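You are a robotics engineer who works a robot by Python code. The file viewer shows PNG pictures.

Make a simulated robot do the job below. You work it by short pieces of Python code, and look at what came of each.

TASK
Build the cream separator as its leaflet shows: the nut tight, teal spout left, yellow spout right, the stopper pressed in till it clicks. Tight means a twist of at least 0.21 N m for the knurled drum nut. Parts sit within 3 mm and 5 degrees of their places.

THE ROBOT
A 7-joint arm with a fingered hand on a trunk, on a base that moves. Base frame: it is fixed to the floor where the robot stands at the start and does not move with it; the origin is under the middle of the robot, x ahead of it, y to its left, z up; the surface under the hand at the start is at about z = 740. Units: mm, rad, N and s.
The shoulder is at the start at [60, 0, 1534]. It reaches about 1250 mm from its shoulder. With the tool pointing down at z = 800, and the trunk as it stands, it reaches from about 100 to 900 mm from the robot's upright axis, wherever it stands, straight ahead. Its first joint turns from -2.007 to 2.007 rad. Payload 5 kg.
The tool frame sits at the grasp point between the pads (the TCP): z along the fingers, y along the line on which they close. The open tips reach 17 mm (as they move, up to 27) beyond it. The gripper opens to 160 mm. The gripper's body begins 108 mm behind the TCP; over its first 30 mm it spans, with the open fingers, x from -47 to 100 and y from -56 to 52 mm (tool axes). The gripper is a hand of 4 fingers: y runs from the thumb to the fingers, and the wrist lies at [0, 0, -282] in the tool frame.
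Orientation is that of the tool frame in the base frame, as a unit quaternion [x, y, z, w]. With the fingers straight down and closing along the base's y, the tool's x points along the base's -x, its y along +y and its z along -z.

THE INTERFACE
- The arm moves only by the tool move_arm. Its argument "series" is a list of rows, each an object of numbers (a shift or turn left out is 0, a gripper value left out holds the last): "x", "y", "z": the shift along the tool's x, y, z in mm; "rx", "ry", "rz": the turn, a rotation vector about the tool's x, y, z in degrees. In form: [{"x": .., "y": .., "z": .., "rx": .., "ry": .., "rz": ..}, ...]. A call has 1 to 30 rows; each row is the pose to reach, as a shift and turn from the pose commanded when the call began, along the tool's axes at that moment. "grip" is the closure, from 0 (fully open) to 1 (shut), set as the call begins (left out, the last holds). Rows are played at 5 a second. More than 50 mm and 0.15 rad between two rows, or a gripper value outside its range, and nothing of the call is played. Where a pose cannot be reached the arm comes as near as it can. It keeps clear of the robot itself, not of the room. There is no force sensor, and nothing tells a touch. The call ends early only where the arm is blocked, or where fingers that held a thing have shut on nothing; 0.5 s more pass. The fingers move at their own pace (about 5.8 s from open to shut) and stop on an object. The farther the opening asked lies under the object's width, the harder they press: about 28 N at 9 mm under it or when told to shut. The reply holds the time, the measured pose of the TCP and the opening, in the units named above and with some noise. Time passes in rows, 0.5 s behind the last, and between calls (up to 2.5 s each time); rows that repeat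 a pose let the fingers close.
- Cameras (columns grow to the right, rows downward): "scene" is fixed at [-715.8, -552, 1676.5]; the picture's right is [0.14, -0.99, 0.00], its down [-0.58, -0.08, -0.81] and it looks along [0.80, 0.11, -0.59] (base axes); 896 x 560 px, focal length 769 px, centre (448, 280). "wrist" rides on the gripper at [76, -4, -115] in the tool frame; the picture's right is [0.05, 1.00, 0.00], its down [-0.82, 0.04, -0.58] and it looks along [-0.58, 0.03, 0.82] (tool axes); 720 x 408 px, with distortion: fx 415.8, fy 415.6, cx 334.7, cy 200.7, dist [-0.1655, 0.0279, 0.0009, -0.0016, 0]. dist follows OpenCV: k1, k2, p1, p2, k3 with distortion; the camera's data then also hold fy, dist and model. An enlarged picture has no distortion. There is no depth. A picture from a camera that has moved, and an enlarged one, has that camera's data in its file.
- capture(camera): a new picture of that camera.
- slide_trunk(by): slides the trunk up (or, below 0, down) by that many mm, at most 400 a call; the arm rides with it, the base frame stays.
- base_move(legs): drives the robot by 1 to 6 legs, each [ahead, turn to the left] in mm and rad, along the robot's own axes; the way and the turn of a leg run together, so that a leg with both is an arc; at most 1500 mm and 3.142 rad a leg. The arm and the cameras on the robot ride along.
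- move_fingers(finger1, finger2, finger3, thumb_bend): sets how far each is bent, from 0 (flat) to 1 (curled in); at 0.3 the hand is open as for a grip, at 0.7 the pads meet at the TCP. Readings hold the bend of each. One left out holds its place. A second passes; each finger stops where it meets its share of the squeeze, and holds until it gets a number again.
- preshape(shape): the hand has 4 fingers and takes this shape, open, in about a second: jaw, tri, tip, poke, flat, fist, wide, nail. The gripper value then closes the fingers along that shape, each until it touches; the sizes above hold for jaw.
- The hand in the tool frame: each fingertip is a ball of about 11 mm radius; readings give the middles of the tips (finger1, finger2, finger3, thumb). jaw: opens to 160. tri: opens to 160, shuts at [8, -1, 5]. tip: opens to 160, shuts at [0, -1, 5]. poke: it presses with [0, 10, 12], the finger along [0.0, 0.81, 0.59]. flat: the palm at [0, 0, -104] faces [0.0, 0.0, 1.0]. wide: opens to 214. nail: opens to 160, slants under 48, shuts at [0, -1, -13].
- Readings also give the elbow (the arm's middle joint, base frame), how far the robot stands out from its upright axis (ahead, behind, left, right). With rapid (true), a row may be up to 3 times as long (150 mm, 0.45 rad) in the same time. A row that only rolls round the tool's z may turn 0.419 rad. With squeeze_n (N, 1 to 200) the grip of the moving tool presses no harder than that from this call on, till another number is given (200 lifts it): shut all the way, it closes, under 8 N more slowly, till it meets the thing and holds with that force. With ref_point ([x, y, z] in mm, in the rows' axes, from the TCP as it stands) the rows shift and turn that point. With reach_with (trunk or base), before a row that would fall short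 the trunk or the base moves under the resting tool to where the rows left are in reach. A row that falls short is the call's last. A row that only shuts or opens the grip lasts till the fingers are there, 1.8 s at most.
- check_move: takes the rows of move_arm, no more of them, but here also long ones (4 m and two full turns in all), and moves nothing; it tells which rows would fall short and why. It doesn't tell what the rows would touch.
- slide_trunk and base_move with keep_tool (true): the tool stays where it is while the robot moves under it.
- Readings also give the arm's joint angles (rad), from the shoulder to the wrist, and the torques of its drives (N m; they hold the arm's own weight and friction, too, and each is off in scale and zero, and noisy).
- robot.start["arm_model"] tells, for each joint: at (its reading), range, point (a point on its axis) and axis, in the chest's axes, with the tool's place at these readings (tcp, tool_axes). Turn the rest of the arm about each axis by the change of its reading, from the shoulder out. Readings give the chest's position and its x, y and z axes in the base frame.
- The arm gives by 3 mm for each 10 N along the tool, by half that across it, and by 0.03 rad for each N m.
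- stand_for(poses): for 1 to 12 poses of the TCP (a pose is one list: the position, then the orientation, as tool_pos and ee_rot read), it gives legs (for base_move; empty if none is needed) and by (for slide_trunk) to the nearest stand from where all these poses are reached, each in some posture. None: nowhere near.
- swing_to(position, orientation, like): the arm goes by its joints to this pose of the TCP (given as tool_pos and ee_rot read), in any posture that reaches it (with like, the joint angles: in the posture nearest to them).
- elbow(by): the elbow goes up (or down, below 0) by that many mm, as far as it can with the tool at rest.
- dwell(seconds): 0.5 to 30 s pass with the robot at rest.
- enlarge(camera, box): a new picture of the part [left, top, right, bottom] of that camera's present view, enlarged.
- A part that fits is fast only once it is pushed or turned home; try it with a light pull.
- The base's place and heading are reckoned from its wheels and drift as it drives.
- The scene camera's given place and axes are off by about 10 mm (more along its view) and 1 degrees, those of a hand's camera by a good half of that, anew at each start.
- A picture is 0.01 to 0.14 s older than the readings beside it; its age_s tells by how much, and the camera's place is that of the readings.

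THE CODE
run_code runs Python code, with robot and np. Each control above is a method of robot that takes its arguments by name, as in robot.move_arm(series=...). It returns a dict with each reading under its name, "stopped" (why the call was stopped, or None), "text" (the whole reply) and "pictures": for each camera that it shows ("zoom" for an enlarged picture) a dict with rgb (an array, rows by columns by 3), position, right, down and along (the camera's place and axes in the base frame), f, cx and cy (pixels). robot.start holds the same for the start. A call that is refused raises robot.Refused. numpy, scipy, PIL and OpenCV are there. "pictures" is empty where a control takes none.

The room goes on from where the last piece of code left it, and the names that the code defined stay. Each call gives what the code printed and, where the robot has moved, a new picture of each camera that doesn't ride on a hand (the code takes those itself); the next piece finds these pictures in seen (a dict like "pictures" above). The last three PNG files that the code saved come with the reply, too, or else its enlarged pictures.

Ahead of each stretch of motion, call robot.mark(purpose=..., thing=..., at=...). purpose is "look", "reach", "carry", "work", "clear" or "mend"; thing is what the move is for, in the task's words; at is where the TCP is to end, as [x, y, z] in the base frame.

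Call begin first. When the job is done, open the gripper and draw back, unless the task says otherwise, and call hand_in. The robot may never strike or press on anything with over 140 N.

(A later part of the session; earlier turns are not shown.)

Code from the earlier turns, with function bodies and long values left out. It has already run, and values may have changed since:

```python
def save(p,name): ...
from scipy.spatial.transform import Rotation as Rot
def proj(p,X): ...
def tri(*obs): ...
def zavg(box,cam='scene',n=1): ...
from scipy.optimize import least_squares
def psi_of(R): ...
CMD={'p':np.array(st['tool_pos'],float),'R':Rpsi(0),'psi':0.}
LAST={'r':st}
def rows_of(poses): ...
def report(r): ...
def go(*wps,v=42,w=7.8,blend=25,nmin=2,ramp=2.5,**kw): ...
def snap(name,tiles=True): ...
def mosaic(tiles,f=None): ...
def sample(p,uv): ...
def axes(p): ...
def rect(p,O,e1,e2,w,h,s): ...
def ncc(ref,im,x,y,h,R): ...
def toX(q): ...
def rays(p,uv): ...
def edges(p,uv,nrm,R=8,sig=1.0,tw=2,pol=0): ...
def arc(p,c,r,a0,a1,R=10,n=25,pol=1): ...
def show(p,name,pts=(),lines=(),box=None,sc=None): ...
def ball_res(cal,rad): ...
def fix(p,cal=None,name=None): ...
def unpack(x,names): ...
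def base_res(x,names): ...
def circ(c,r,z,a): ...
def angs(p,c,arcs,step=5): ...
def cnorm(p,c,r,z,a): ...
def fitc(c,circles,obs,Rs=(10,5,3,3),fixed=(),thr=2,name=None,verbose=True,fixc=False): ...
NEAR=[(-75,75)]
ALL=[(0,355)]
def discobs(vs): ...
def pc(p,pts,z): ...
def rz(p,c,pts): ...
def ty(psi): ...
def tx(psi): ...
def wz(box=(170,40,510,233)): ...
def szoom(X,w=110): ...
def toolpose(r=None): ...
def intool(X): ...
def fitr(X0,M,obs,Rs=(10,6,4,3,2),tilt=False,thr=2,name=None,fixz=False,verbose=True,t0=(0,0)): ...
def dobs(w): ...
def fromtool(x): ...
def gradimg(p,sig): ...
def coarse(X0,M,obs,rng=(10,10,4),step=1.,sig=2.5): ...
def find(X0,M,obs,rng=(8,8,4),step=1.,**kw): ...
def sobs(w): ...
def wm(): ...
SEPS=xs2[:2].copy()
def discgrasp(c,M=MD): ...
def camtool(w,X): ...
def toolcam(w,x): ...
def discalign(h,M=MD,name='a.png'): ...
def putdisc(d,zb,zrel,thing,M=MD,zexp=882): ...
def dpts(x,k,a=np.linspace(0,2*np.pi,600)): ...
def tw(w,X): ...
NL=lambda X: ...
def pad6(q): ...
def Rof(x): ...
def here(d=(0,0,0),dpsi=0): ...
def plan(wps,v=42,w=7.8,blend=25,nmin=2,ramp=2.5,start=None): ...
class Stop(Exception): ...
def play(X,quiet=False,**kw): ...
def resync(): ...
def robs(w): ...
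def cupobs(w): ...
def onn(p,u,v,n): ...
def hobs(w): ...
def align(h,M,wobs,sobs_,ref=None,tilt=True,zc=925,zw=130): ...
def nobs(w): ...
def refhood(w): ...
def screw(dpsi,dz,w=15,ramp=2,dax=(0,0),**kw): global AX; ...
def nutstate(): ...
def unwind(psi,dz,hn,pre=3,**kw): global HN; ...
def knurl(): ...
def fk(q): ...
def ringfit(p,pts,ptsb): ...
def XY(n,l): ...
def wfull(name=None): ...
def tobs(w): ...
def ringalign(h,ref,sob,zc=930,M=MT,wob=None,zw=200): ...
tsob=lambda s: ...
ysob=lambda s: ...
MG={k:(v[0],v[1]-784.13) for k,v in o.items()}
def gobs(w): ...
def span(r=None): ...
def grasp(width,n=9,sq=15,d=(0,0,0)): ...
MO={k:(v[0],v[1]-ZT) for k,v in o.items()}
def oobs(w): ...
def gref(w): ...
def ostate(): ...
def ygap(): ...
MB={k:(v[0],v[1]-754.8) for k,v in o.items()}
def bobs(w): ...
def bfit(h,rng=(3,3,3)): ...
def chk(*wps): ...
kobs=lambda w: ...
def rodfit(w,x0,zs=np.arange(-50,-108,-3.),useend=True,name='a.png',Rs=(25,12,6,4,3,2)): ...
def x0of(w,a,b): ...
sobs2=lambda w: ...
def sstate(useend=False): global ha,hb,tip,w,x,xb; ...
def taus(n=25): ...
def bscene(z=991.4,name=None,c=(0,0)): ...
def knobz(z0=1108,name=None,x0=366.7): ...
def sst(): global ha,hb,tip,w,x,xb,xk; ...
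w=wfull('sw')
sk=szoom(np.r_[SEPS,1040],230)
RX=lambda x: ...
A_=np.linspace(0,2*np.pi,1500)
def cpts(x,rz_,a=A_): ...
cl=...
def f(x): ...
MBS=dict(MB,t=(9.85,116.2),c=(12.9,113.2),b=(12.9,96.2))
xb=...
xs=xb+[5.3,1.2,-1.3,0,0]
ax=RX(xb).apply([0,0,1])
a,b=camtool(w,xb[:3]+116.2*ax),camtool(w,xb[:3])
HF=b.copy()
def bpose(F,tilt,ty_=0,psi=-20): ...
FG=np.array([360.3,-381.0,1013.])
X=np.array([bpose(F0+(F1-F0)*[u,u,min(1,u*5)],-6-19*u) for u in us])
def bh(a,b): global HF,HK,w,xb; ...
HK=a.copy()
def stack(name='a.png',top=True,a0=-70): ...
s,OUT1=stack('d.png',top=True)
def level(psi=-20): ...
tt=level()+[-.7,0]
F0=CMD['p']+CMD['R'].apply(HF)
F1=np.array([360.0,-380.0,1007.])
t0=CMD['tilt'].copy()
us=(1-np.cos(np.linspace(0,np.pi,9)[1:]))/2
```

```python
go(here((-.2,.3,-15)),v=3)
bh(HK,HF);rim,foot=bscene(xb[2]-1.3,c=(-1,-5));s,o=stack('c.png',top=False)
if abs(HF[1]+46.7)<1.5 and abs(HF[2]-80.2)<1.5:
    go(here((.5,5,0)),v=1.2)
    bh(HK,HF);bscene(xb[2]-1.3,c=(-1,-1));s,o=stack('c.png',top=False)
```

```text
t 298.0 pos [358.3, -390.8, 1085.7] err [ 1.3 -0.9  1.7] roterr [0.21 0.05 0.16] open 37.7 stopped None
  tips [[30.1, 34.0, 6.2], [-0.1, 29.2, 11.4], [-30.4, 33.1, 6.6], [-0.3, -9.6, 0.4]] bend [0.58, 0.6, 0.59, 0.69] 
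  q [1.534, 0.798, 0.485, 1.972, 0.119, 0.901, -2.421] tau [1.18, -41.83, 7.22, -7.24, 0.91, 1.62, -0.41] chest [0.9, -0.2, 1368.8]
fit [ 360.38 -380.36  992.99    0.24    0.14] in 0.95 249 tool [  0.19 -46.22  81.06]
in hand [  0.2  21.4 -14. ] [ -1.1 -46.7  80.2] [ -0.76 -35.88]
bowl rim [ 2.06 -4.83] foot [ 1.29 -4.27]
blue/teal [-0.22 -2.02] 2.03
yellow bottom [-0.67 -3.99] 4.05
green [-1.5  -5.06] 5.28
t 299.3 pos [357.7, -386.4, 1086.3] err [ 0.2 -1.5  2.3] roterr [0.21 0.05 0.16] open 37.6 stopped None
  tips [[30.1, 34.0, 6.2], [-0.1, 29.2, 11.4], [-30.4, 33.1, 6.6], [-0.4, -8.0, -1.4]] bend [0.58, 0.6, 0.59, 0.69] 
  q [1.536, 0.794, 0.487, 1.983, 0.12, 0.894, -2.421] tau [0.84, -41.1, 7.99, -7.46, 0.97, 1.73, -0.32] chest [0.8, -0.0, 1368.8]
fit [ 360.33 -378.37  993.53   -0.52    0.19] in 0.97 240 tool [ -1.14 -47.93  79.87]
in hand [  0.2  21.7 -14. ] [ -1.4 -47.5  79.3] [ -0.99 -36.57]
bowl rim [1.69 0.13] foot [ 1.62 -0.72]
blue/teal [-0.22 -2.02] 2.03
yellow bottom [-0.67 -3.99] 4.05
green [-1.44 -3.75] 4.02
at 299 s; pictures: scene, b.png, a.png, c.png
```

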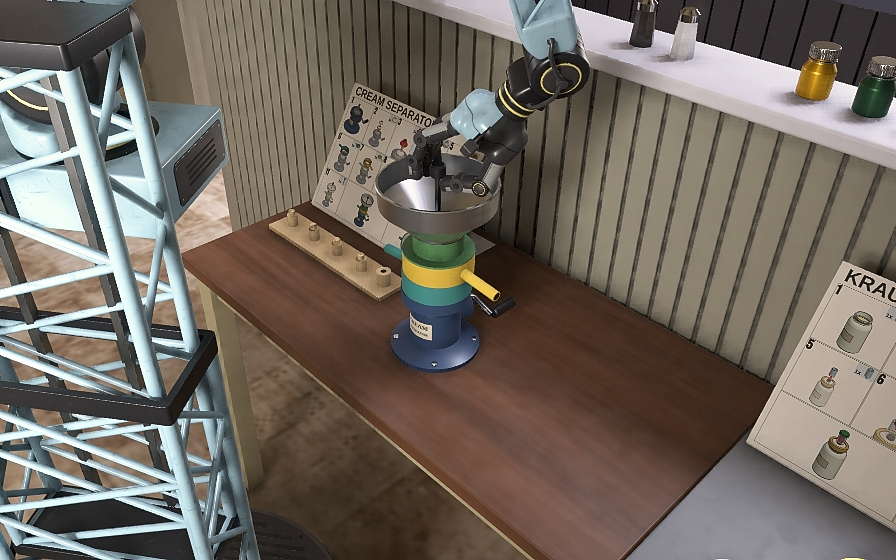

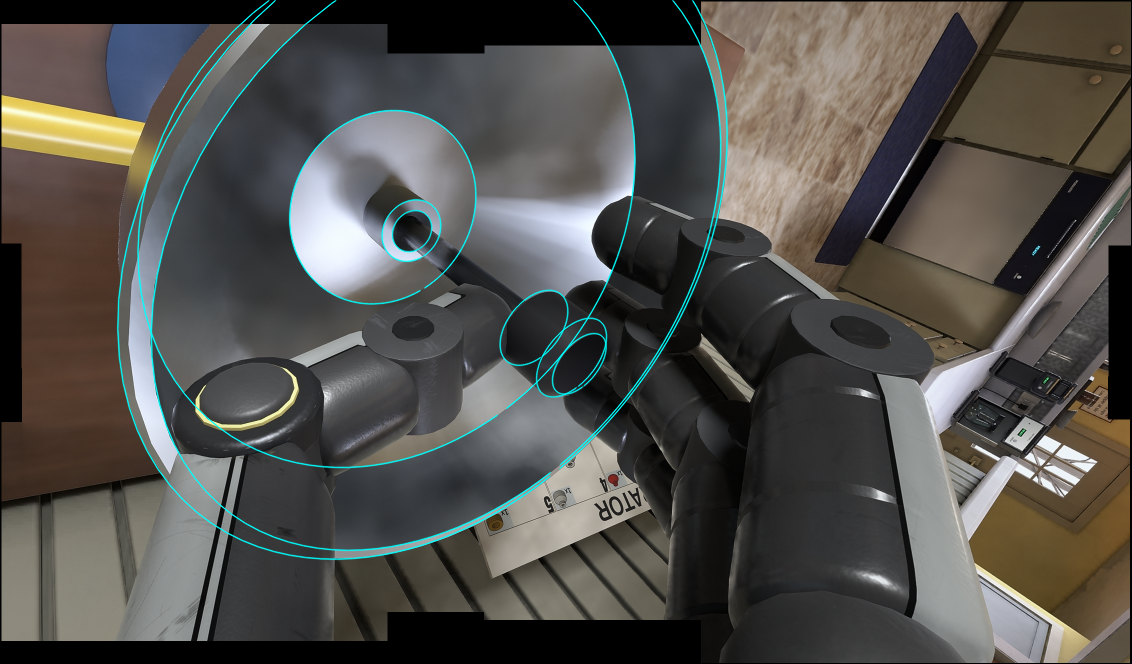

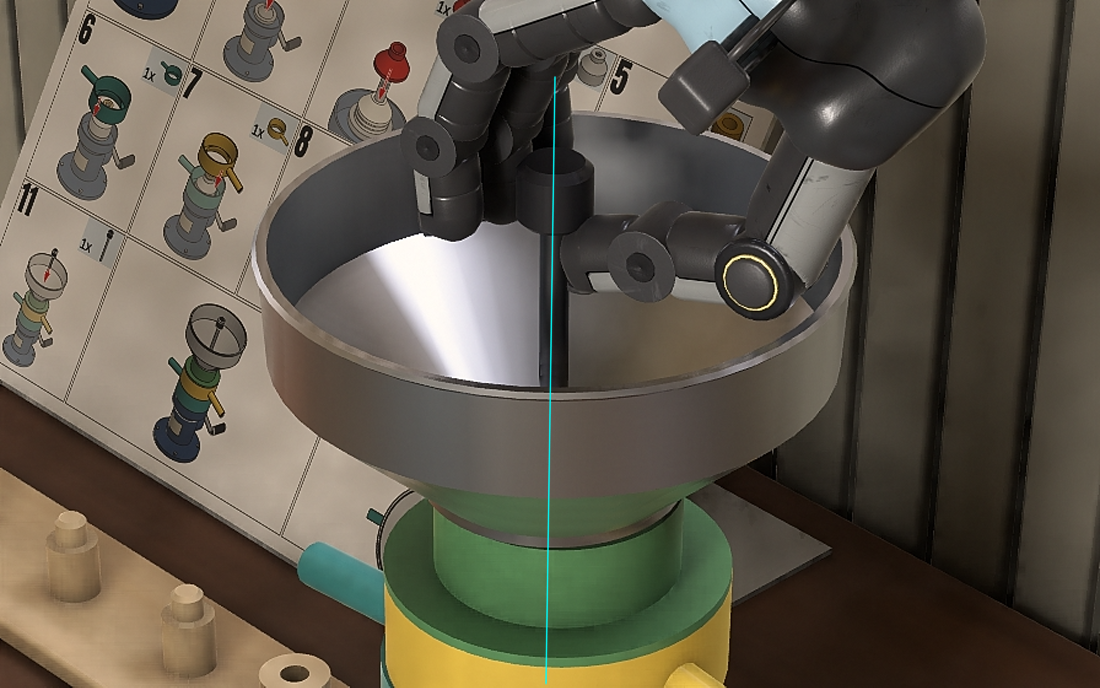

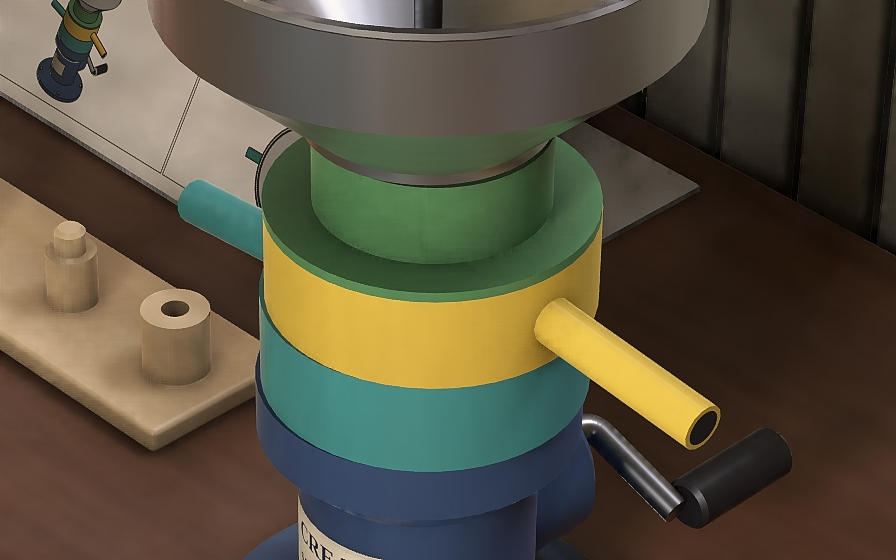

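```python
go(here((1.6,5.5,0)),v=1.2)
bh(HK,HF);bscene(993.3,c=(0,3));s,o=stack('c.png',top=False)
```

```text
t 300.9 pos [357.9, -379.5, 1086.2] err [-1.2 -0.1  2.2] roterr [-0.04  0.09  0.17] open 37.0 stopped None
  tips [[30.1, 34.0, 6.2], [-0.1, 29.2, 11.4], [-30.4, 33.1, 6.6], [-0.4, -8.0, -1.4]] bend [0.58, 0.6, 0.59, 0.69] 
  q [1.532, 0.789, 0.49, 1.997, 0.122, 0.883, -2.417] tau [0.72, -40.72, 8.01, -7.46, 0.93, 1.79, -0.37] chest [0.9, 0.1, 1368.8]
fit [ 361.72 -373.38  994.2    -1.79    0.38] in 0.97 245 tool [ -2.81 -48.25  78.61]
in hand [  0.2  22.1 -14.4] [ -1.8 -49.2  77.4] [ -1.25 -37.83]
bowl rim [3.47 8.82] foot [4.23 4.61]
blue/teal [-0.23 -1.97] 1.98
yellow bottom [-0.42 -1.52] 1.58
green [-0.48  0.08] 0.49
at 301 s; pictures: scene, b.png, a.png, c.png
```

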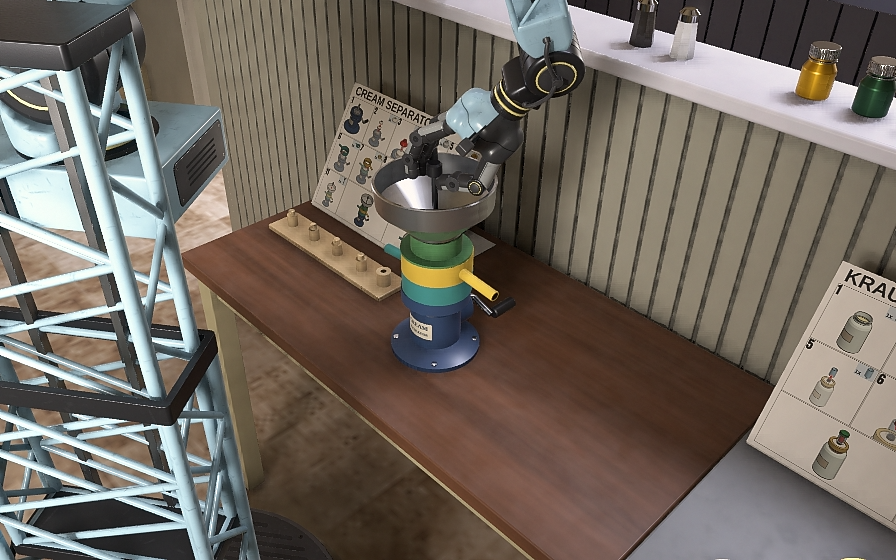

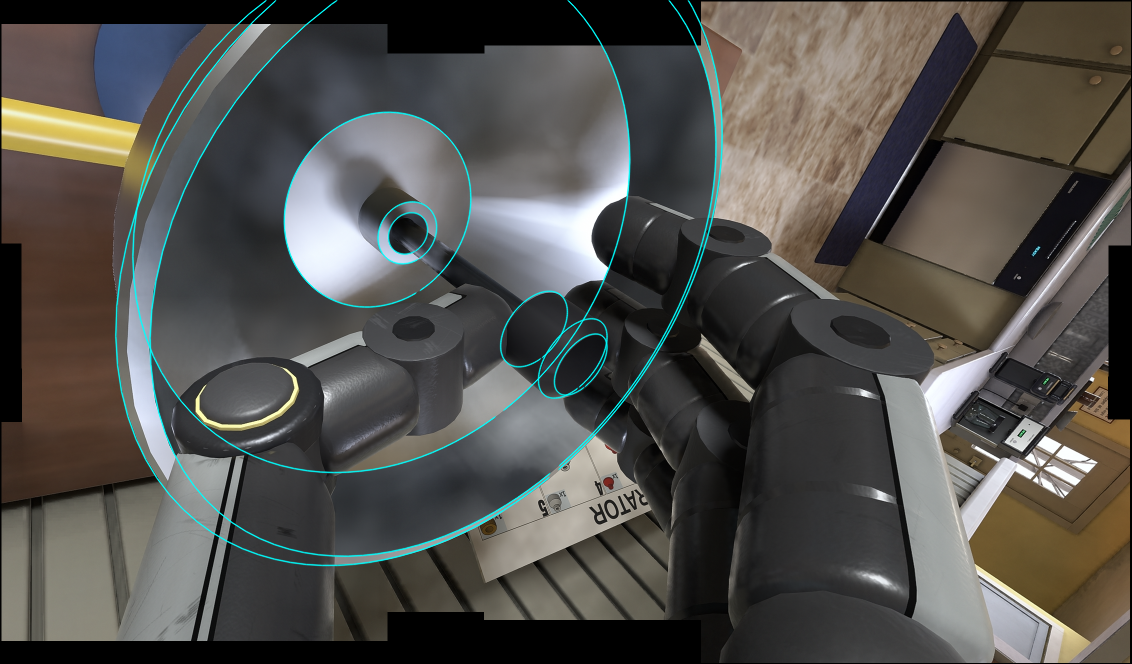

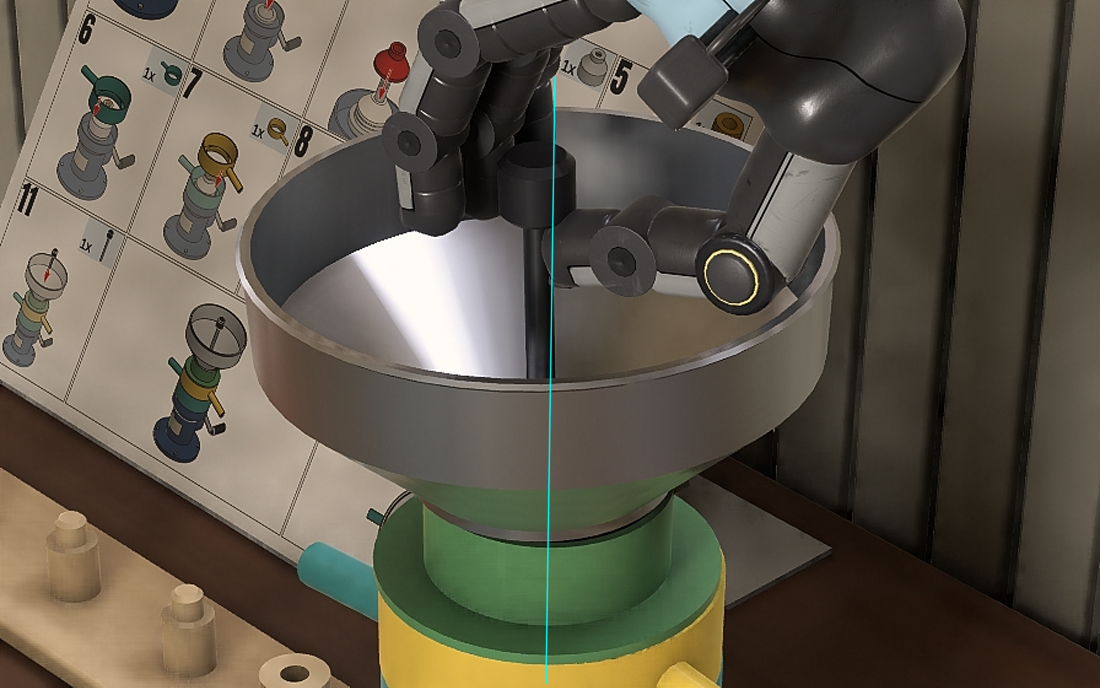

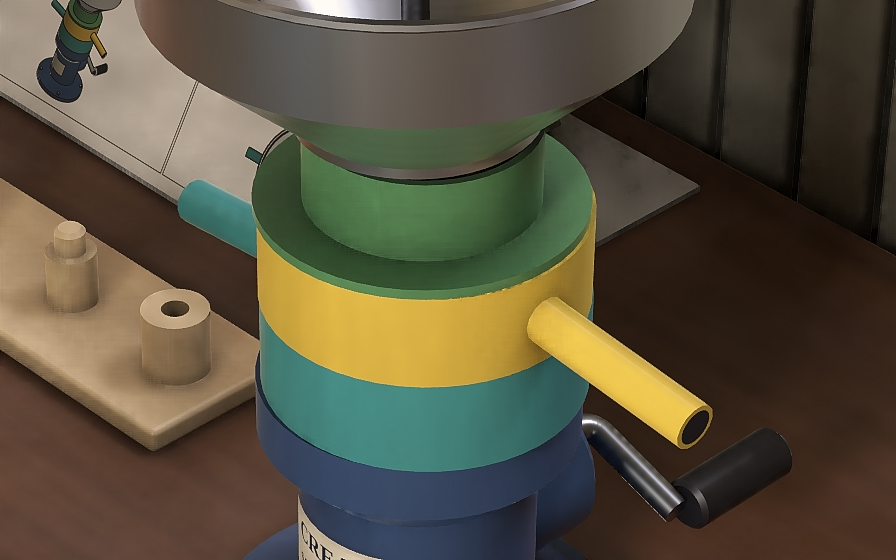

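```python
s,o=stack('c.png',top=False)
go(here((-.3,-5.3,0)),v=1.6)
bh(HK,HF);bscene(993.3,c=(0,0));s,o=stack('c.png',top=False)
```

```text
blue/teal [-0.23 -1.97] 1.99
yellow bottom [-0.42 -1.51] 1.57
green [-0.49  0.08] 0.49
t 302.1 pos [358.8, -386.5, 1084.8] err [-0.  -1.8  0.8] roterr [0.22 0.09 0.05] open 37.0 stopped None
  tips [[30.1, 34.0, 6.2], [-0.1, 29.2, 11.4], [-30.4, 33.1, 6.6], [-0.4, -8.0, -1.4]] bend [0.58, 0.6, 0.59, 0.69] 
  q [1.532, 0.796, 0.489, 1.983, 0.12, 0.892, -2.417] tau [1.41, -41.02, 7.28, -7.12, 0.85, 1.72, -0.29] chest [0.8, -0.1, 1368.8]
fit [ 361.4  -379.73  993.76   -1.27    0.33] in 0.97 239 tool [ -1.55 -47.86  77.77]
in hand [  0.2  22.  -14.4] [ -1.5 -48.6  77.8] [ -1.05 -37.42]
bowl rim [-0.16 -0.11] foot [ 3.13 -0.3 ]
blue/teal [-0.23 -1.98] 1.99
yellow bottom [-0.42 -1.51] 1.57
green [-0.51  0.06] 0.51
at 302 s; pictures: scene, b.png, a.png, c.png
```

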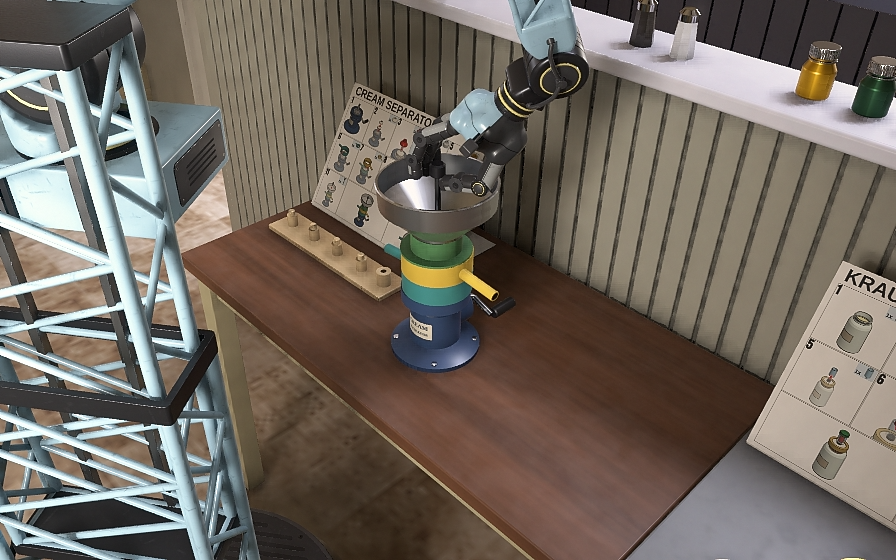

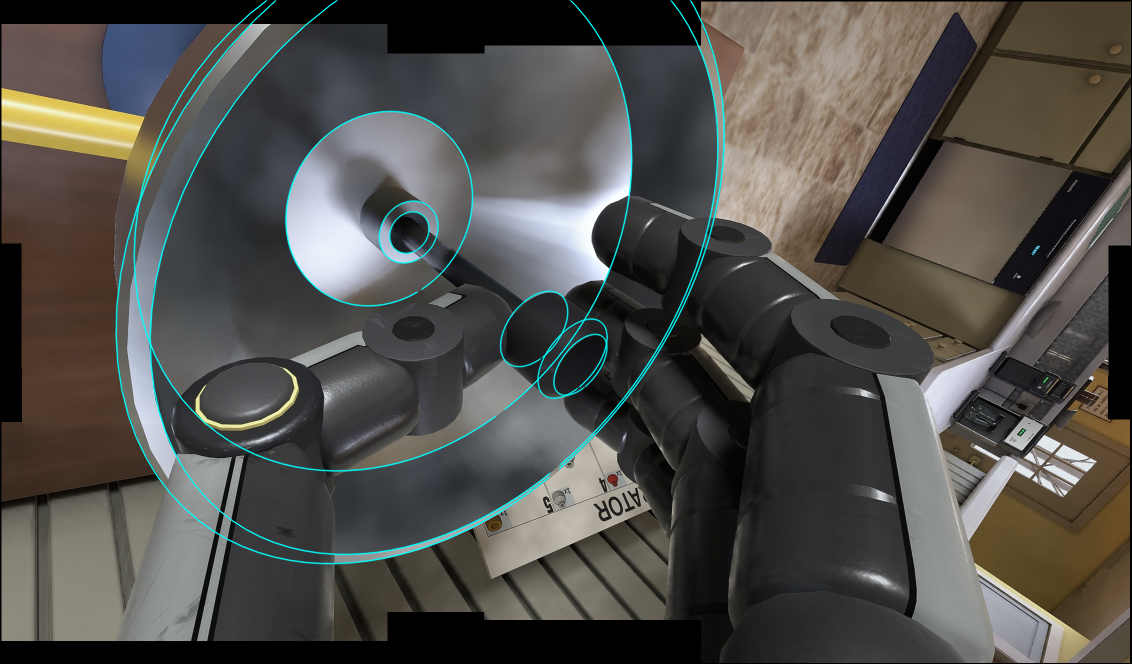

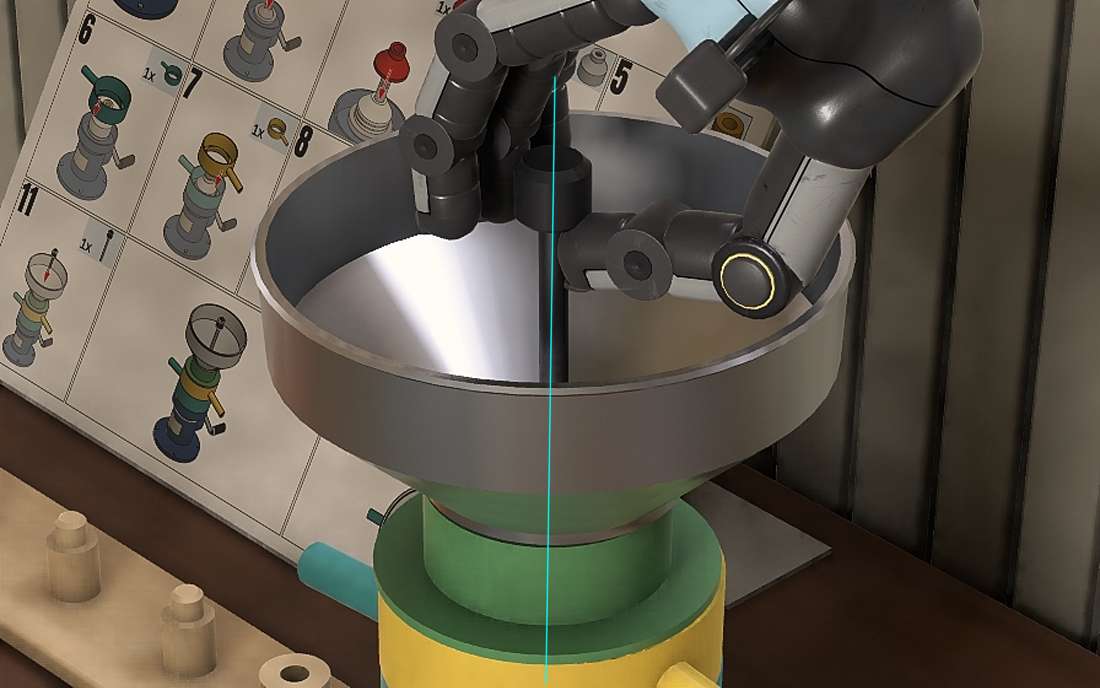

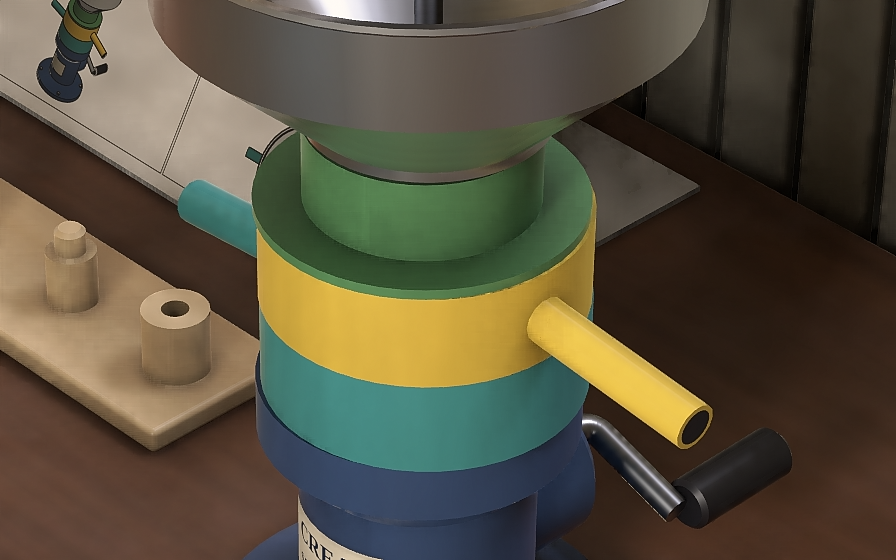

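```python
q=here((0,0,-1.8));q[4]-=.9;q[5]+=.2
go(q,v=1,w=.6)
bh(HK,HF);bscene(991.4,c=(0,0));s,o=stack('c.png',top=False)
sk=szoom(np.r_[SEPS+[-15,-50],1075],120);show(sk,'a.png')
```

```text
t 303.0 pos [360.4, -385.3, 1084.0] err [ 1.6 -0.6  1.8] roterr [ 0.31 -0.18  0.3 ] open 37.0 stopped None
  tips [[30.1, 34.0, 6.2], [-0.1, 29.2, 11.4], [-30.4, 33.1, 6.6], [-0.4, -8.0, -1.4]] bend [0.58, 0.6, 0.59, 0.69] 
  q [1.538, 0.808, 0.49, 1.974, 0.124, 0.906, -2.423] tau [0.81, -41.73, 7.91, -7.26, 1.04, 1.8, -0.39] chest [0.6, -0.3, 1368.8]
fit [ 363.06 -377.08  993.07   -0.27    0.05] in 0.97 242 tool [ -1.1  -48.15  77.61]
in hand [  0.2  21.9 -14.4] [ -1.4 -48.6  77.9] [ -1.01 -37.4 ]
bowl rim [2.34 0.49] foot [ 1.14 -0.18]
blue/teal [-0.23 -1.97] 1.98
yellow bottom [-0.42 -1.52] 1.58
green [-0.5   0.06] 0.5
at 303 s; pictures: scene, b.png, c.png, a.png
```

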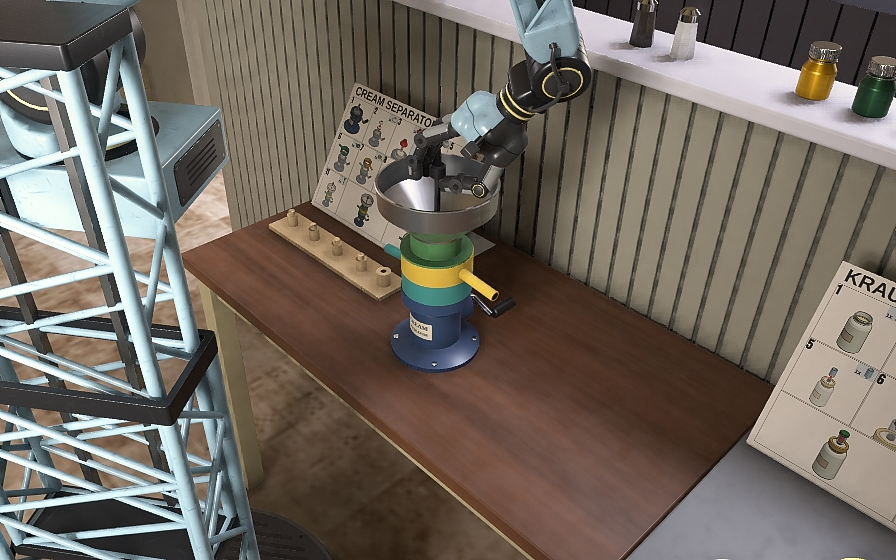

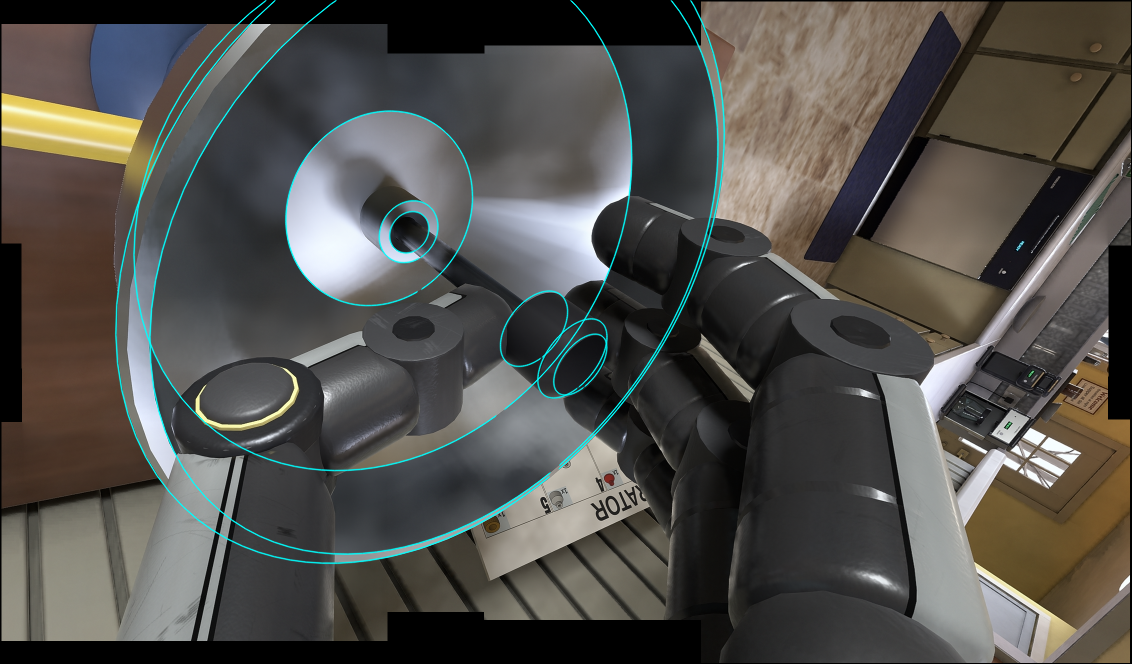

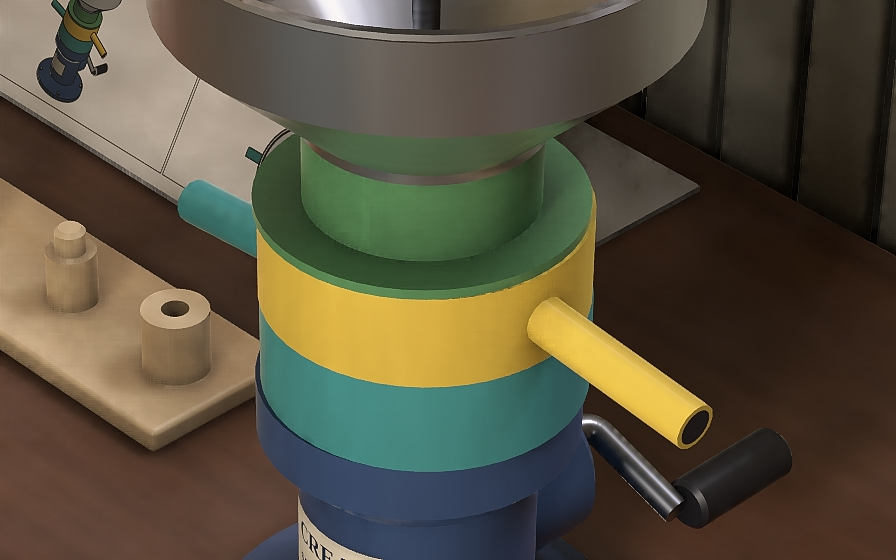

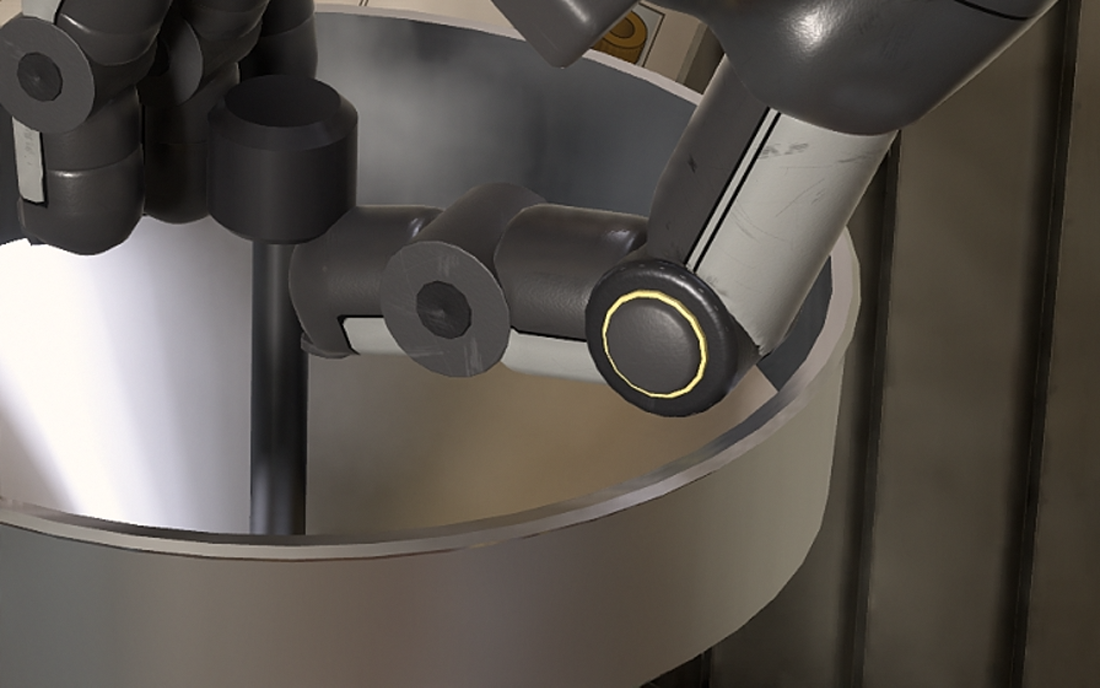

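```python
k=896/1100
off=np.r_[SEPS+[.9,.2],991.9]-xb[:3]
w2=dict(w);w2['position']=np.array(w['position'])+off
K,e=tri((w2,247*2,397*2),(sk,654*k,343*k));print(K,e)
d=K-np.r_[SEPS+[.9,.2],991.9];print('along ty',d@ty(-20),'along tx',d@tx(-20),'over rim',d[2]-86.9,'tool',camtool(w,K-off))
K2,e=tri((w2,413*2,328*2),(sk,442*k,309*k));d=K2-np.r_[SEPS+[.9,.2],991.9];print(e,d@ty(-20),d@tx(-20),d[2]-86.9,camtool(w,K2-off))
```

```text
[ 328.1253 -444.6239 1091.0224] [np.float64(0.1539537836980452), np.float64(0.15395378369796403)]
along ty -79.25240694669756 along tx 13.617484446220725 over rim 12.222423165893787 tool [ 14.1469 -52.0387 -48.7464]
[np.float64(0.18997278470846843), np.float64(0.1899727847085636)] -39.02643701121735 13.42263945096249 7.194642002380732 [ 13.575  -22.9992 -20.4688]
at 303 s; pictures: none, as the robot has not moved
```

```python
robot.mark(purpose='clear',thing='stopper',at=[300,-470,1190])
r=robot.move_fingers(finger2=.51,thumb_bend=.657);LAST['r']=r;report(r)
bh(HK,HF);bscene(991.4,c=(0,0));s,o=stack('c.png',top=False)
sk=szoom(np.r_[SEPS+[-15,-40],1075],130);show(sk,'a.png')
```

```text
t 304.2 pos [360.6, -385.4, 1084.3] err [ 1.8 -0.7  2.1] roterr [ 0.37 -0.    0.1 ] open 43.4 stopped None
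  tips [[30.1, 34.0, 6.2], [0.1, 45.9, 9.2], [-30.4, 33.1, 6.6], [0.1, -15.9, 4.2]] bend [0.58, 0.52, 0.59, 0.68] 
  q [1.538, 0.808, 0.49, 1.972, 0.124, 0.906, -2.423] tau [1.58, -40.24, 7.61, -7.0, 0.68, 1.46, -0.41] chest [0.7, -0.0, 1368.8]
fit [ 362.75 -378.24  992.65   -0.12   -0.28] in 0.96 247 tool [ -1.26 -49.53  77.47]
in hand [  0.8  20.2 -14.8] [ -1.4 -50.   77.9] [ -1.36 -37.14]
bowl rim [-0.24 -1.55] foot [-0.29 -1.78]
blue/teal [-0.23 -1.97] 1.98
yellow bottom [-0.56 -1.87] 1.95
green [-1.03 -1.53] 1.84
at 304 s; pictures: scene, b.png, c.png, a.png
```

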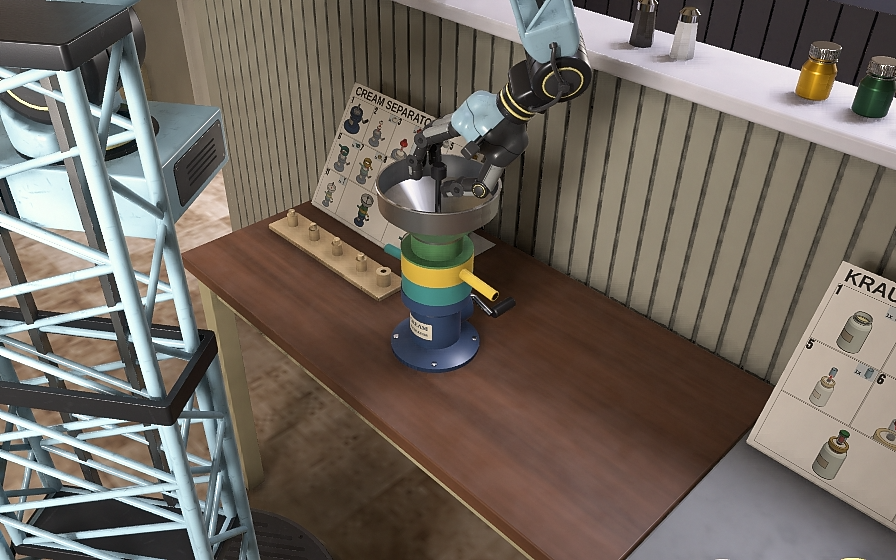

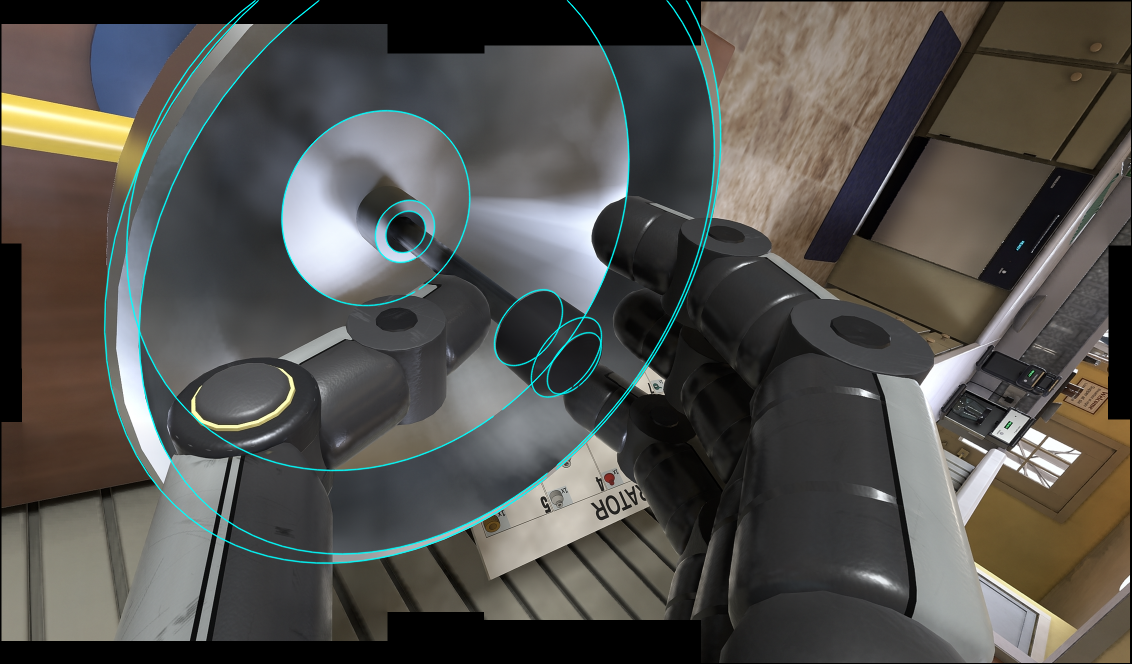

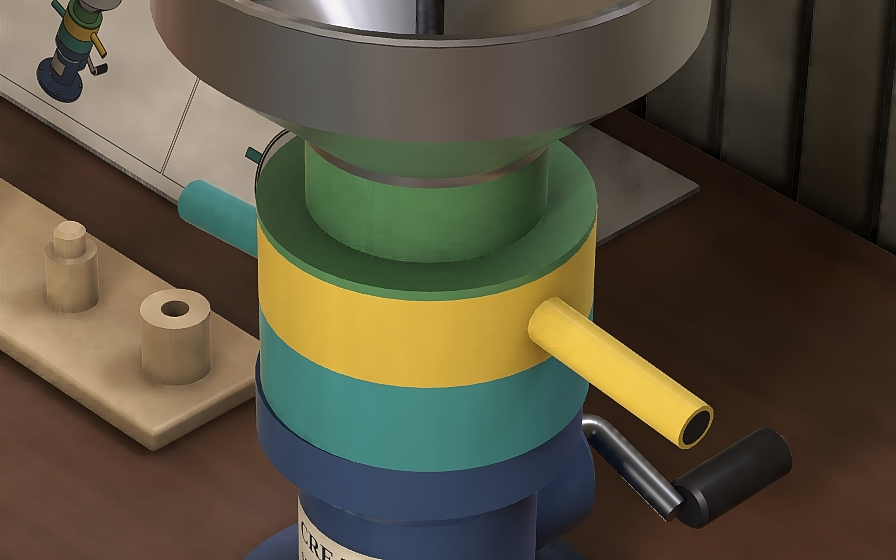

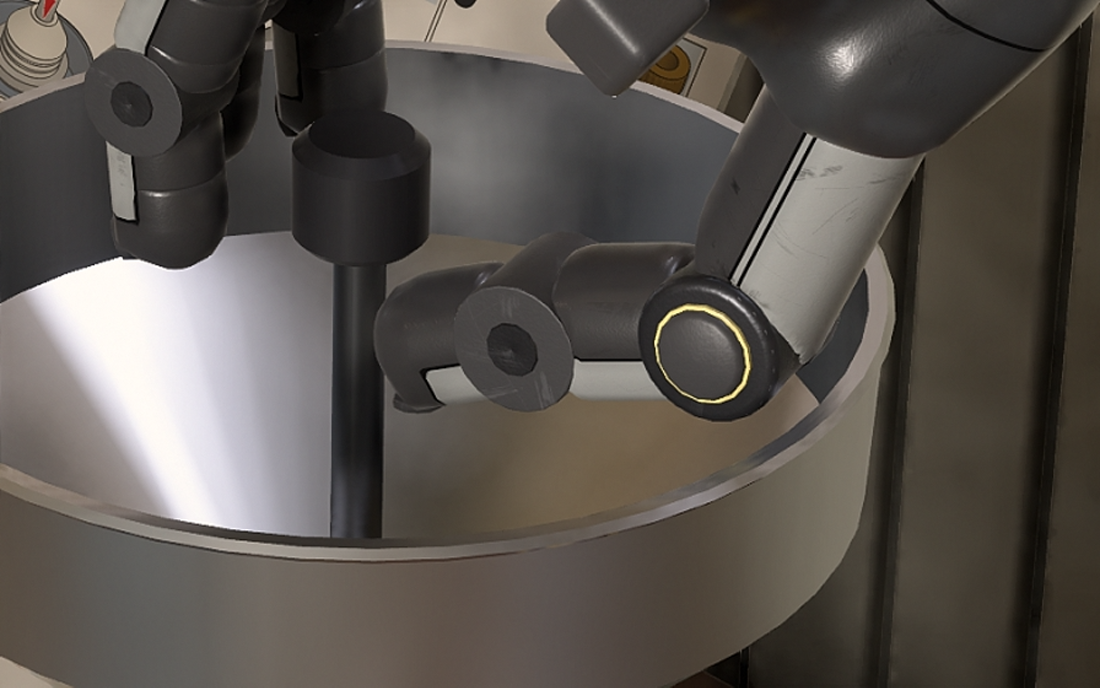

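```python
print(robot.check_move(series=[{'z':0}])['text'])
bh(HK,HF);bscene(991.4,c=(0,0));s,o=stack('c.png',top=False)
sk=szoom(np.r_[SEPS+[-10,-20],1075],70);show(sk,'a.png')
show(w,'b.png',box=[700,400,1300,850])
```

```text
every row is in reach
fingertips at the last pose, as now bent (base frame): [[342.0, -346.0, 1100.0], [374.0, -346.0, 1105.0], [398.0, -367.0, 1099.0], [356.0, -395.0, 1071.0]]
fit [ 362.75 -378.24  992.64   -0.12   -0.29] in 0.95 247 tool [ -1.26 -49.53  77.47]
in hand [  0.8  20.1 -14.8] [ -1.4 -50.   77.9] [ -1.36 -37.13]
bowl rim [-0.24 -1.55] foot [-0.29 -1.78]
blue/teal [-0.23 -1.97] 1.99
yellow bottom [-0.57 -1.86] 1.94
green [-1.03 -1.53] 1.85
at 304 s; pictures: scene, c.png, a.png, b.png
```

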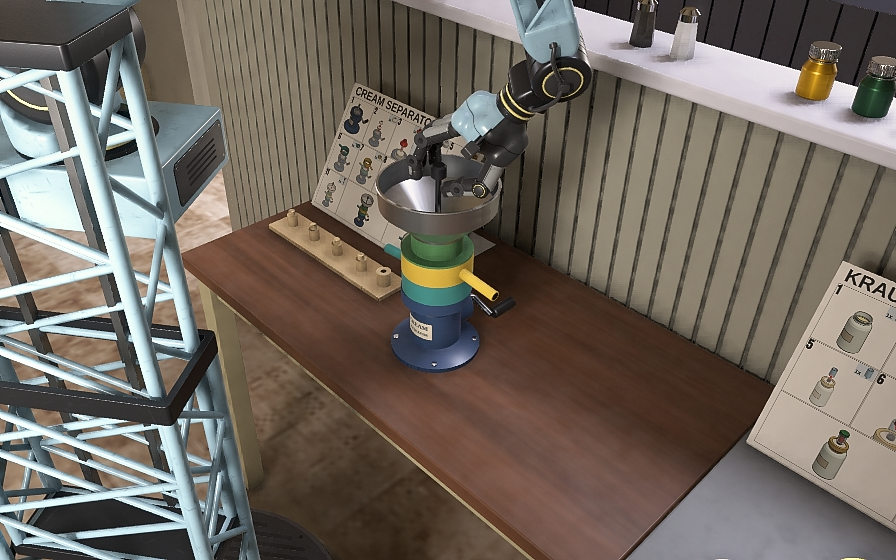

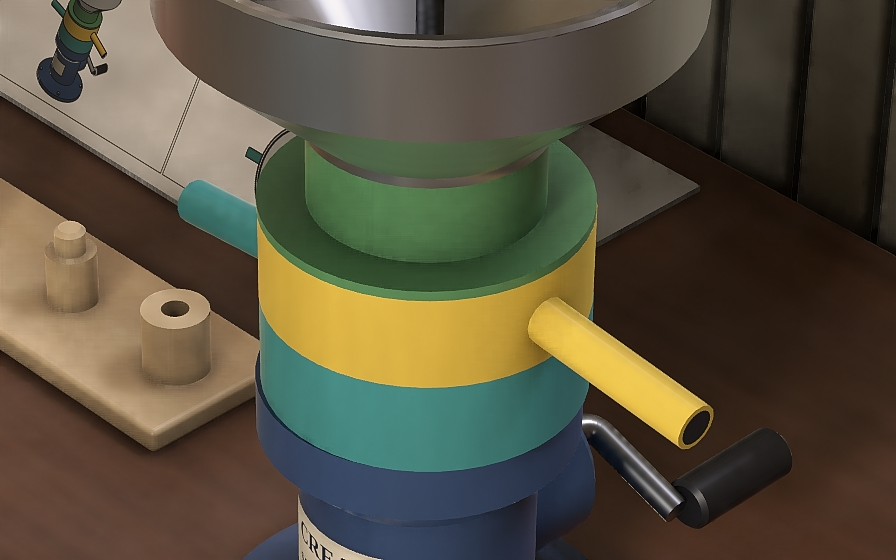

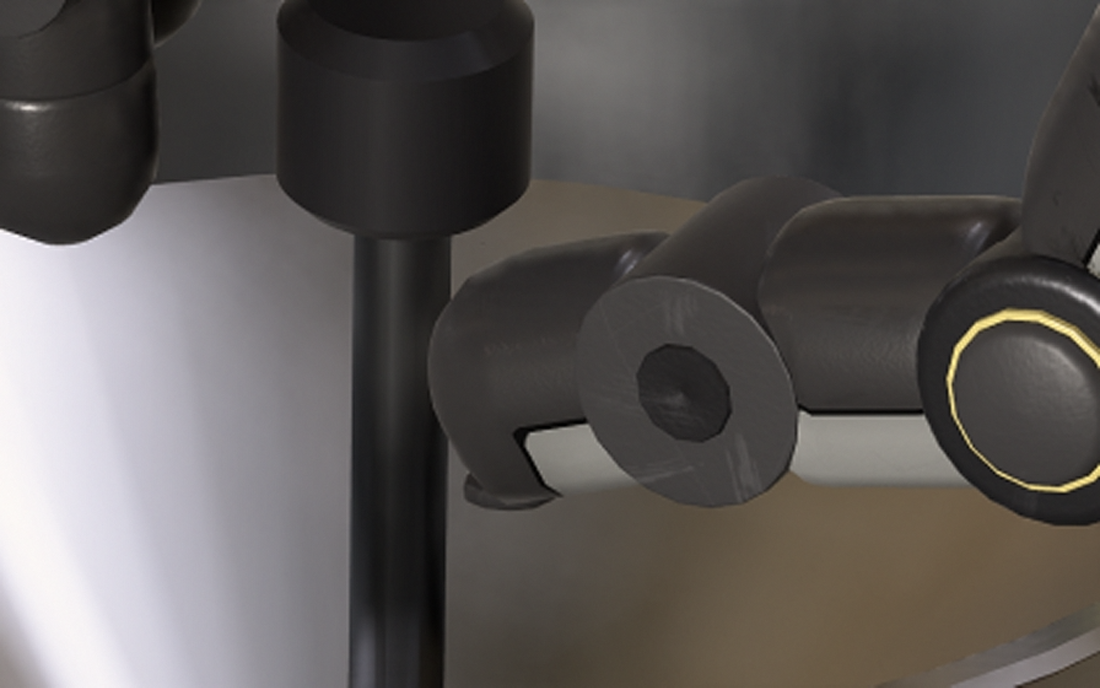

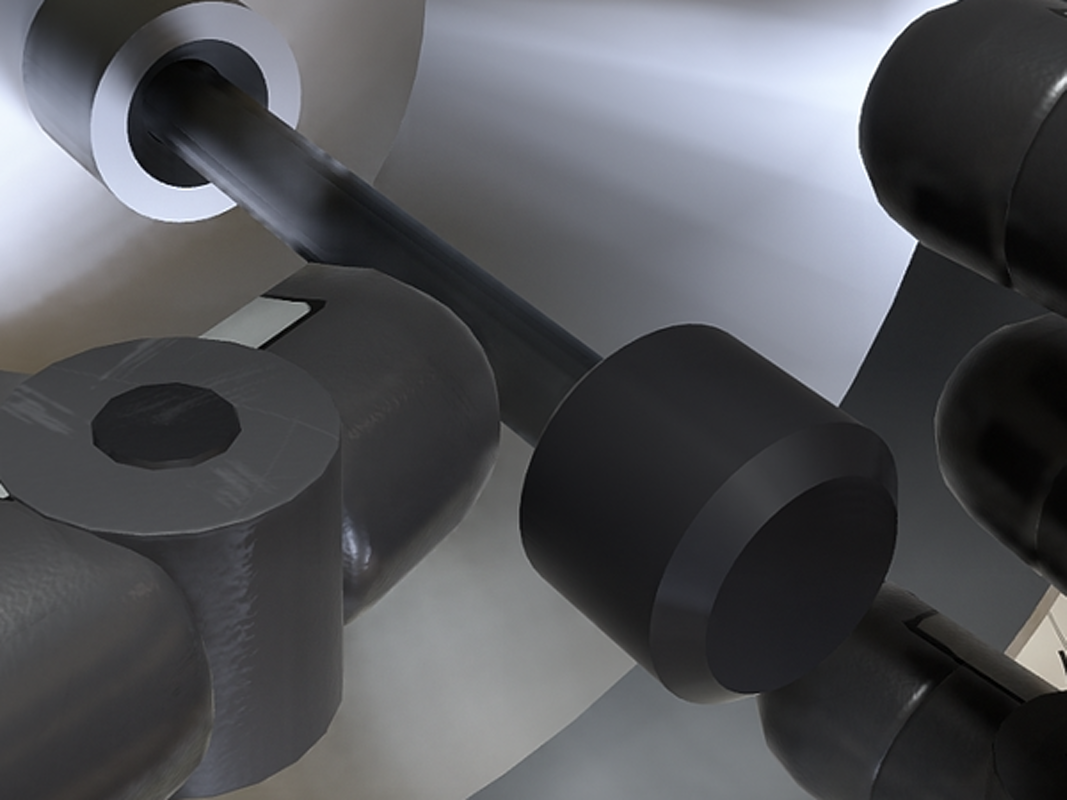

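```python
robot.mark(purpose='mend',thing='milk bowl and float chamber',at=(CMD['p']+2*ty(-20)).round(1).tolist())
go(here((.3,1.7,0)),v=.6)
bh(HK,HF);bscene(991.4,c=(0,0));s,o=stack('c.png',top=False)
sk=szoom(np.r_[SEPS+[-10,-20],1075],70);show(sk,'a.png')
```

```text
t 305.3 pos [359.8, -382.9, 1084.1] err [0.7 0.1 1.9] roterr [ 0.37 -0.    0.1 ] open 49.0 stopped None
  tips [[30.1, 34.0, 6.2], [0.4, 48.4, 7.1], [-30.4, 33.1, 6.6], [0.0, -22.1, 3.6]] bend [0.58, 0.51, 0.59, 0.65] 
  q [1.539, 0.808, 0.492, 1.976, 0.124, 0.904, -2.423] tau [0.99, -40.2, 7.0, -6.59, 0.57, 1.24, -0.28] chest [0.7, -0.0, 1368.8]
fit [ 363.43 -378.62  991.93   -0.08   -0.19] in 0.96 250 tool [ -3.63 -51.57  76.51]
in hand [  0.2  19.2 -15.8] [ -2.  -51.   76.7] [ -1.35 -37.2 ]
bowl rim [-0.24 -1.53] foot [-0.29 -1.77]
blue/teal [-0.23 -1.97] 1.98
yellow bottom [-0.57 -1.86] 1.94
green [-1.03 -1.54] 1.85
at 305 s; pictures: scene, b.png, c.png, a.png
```

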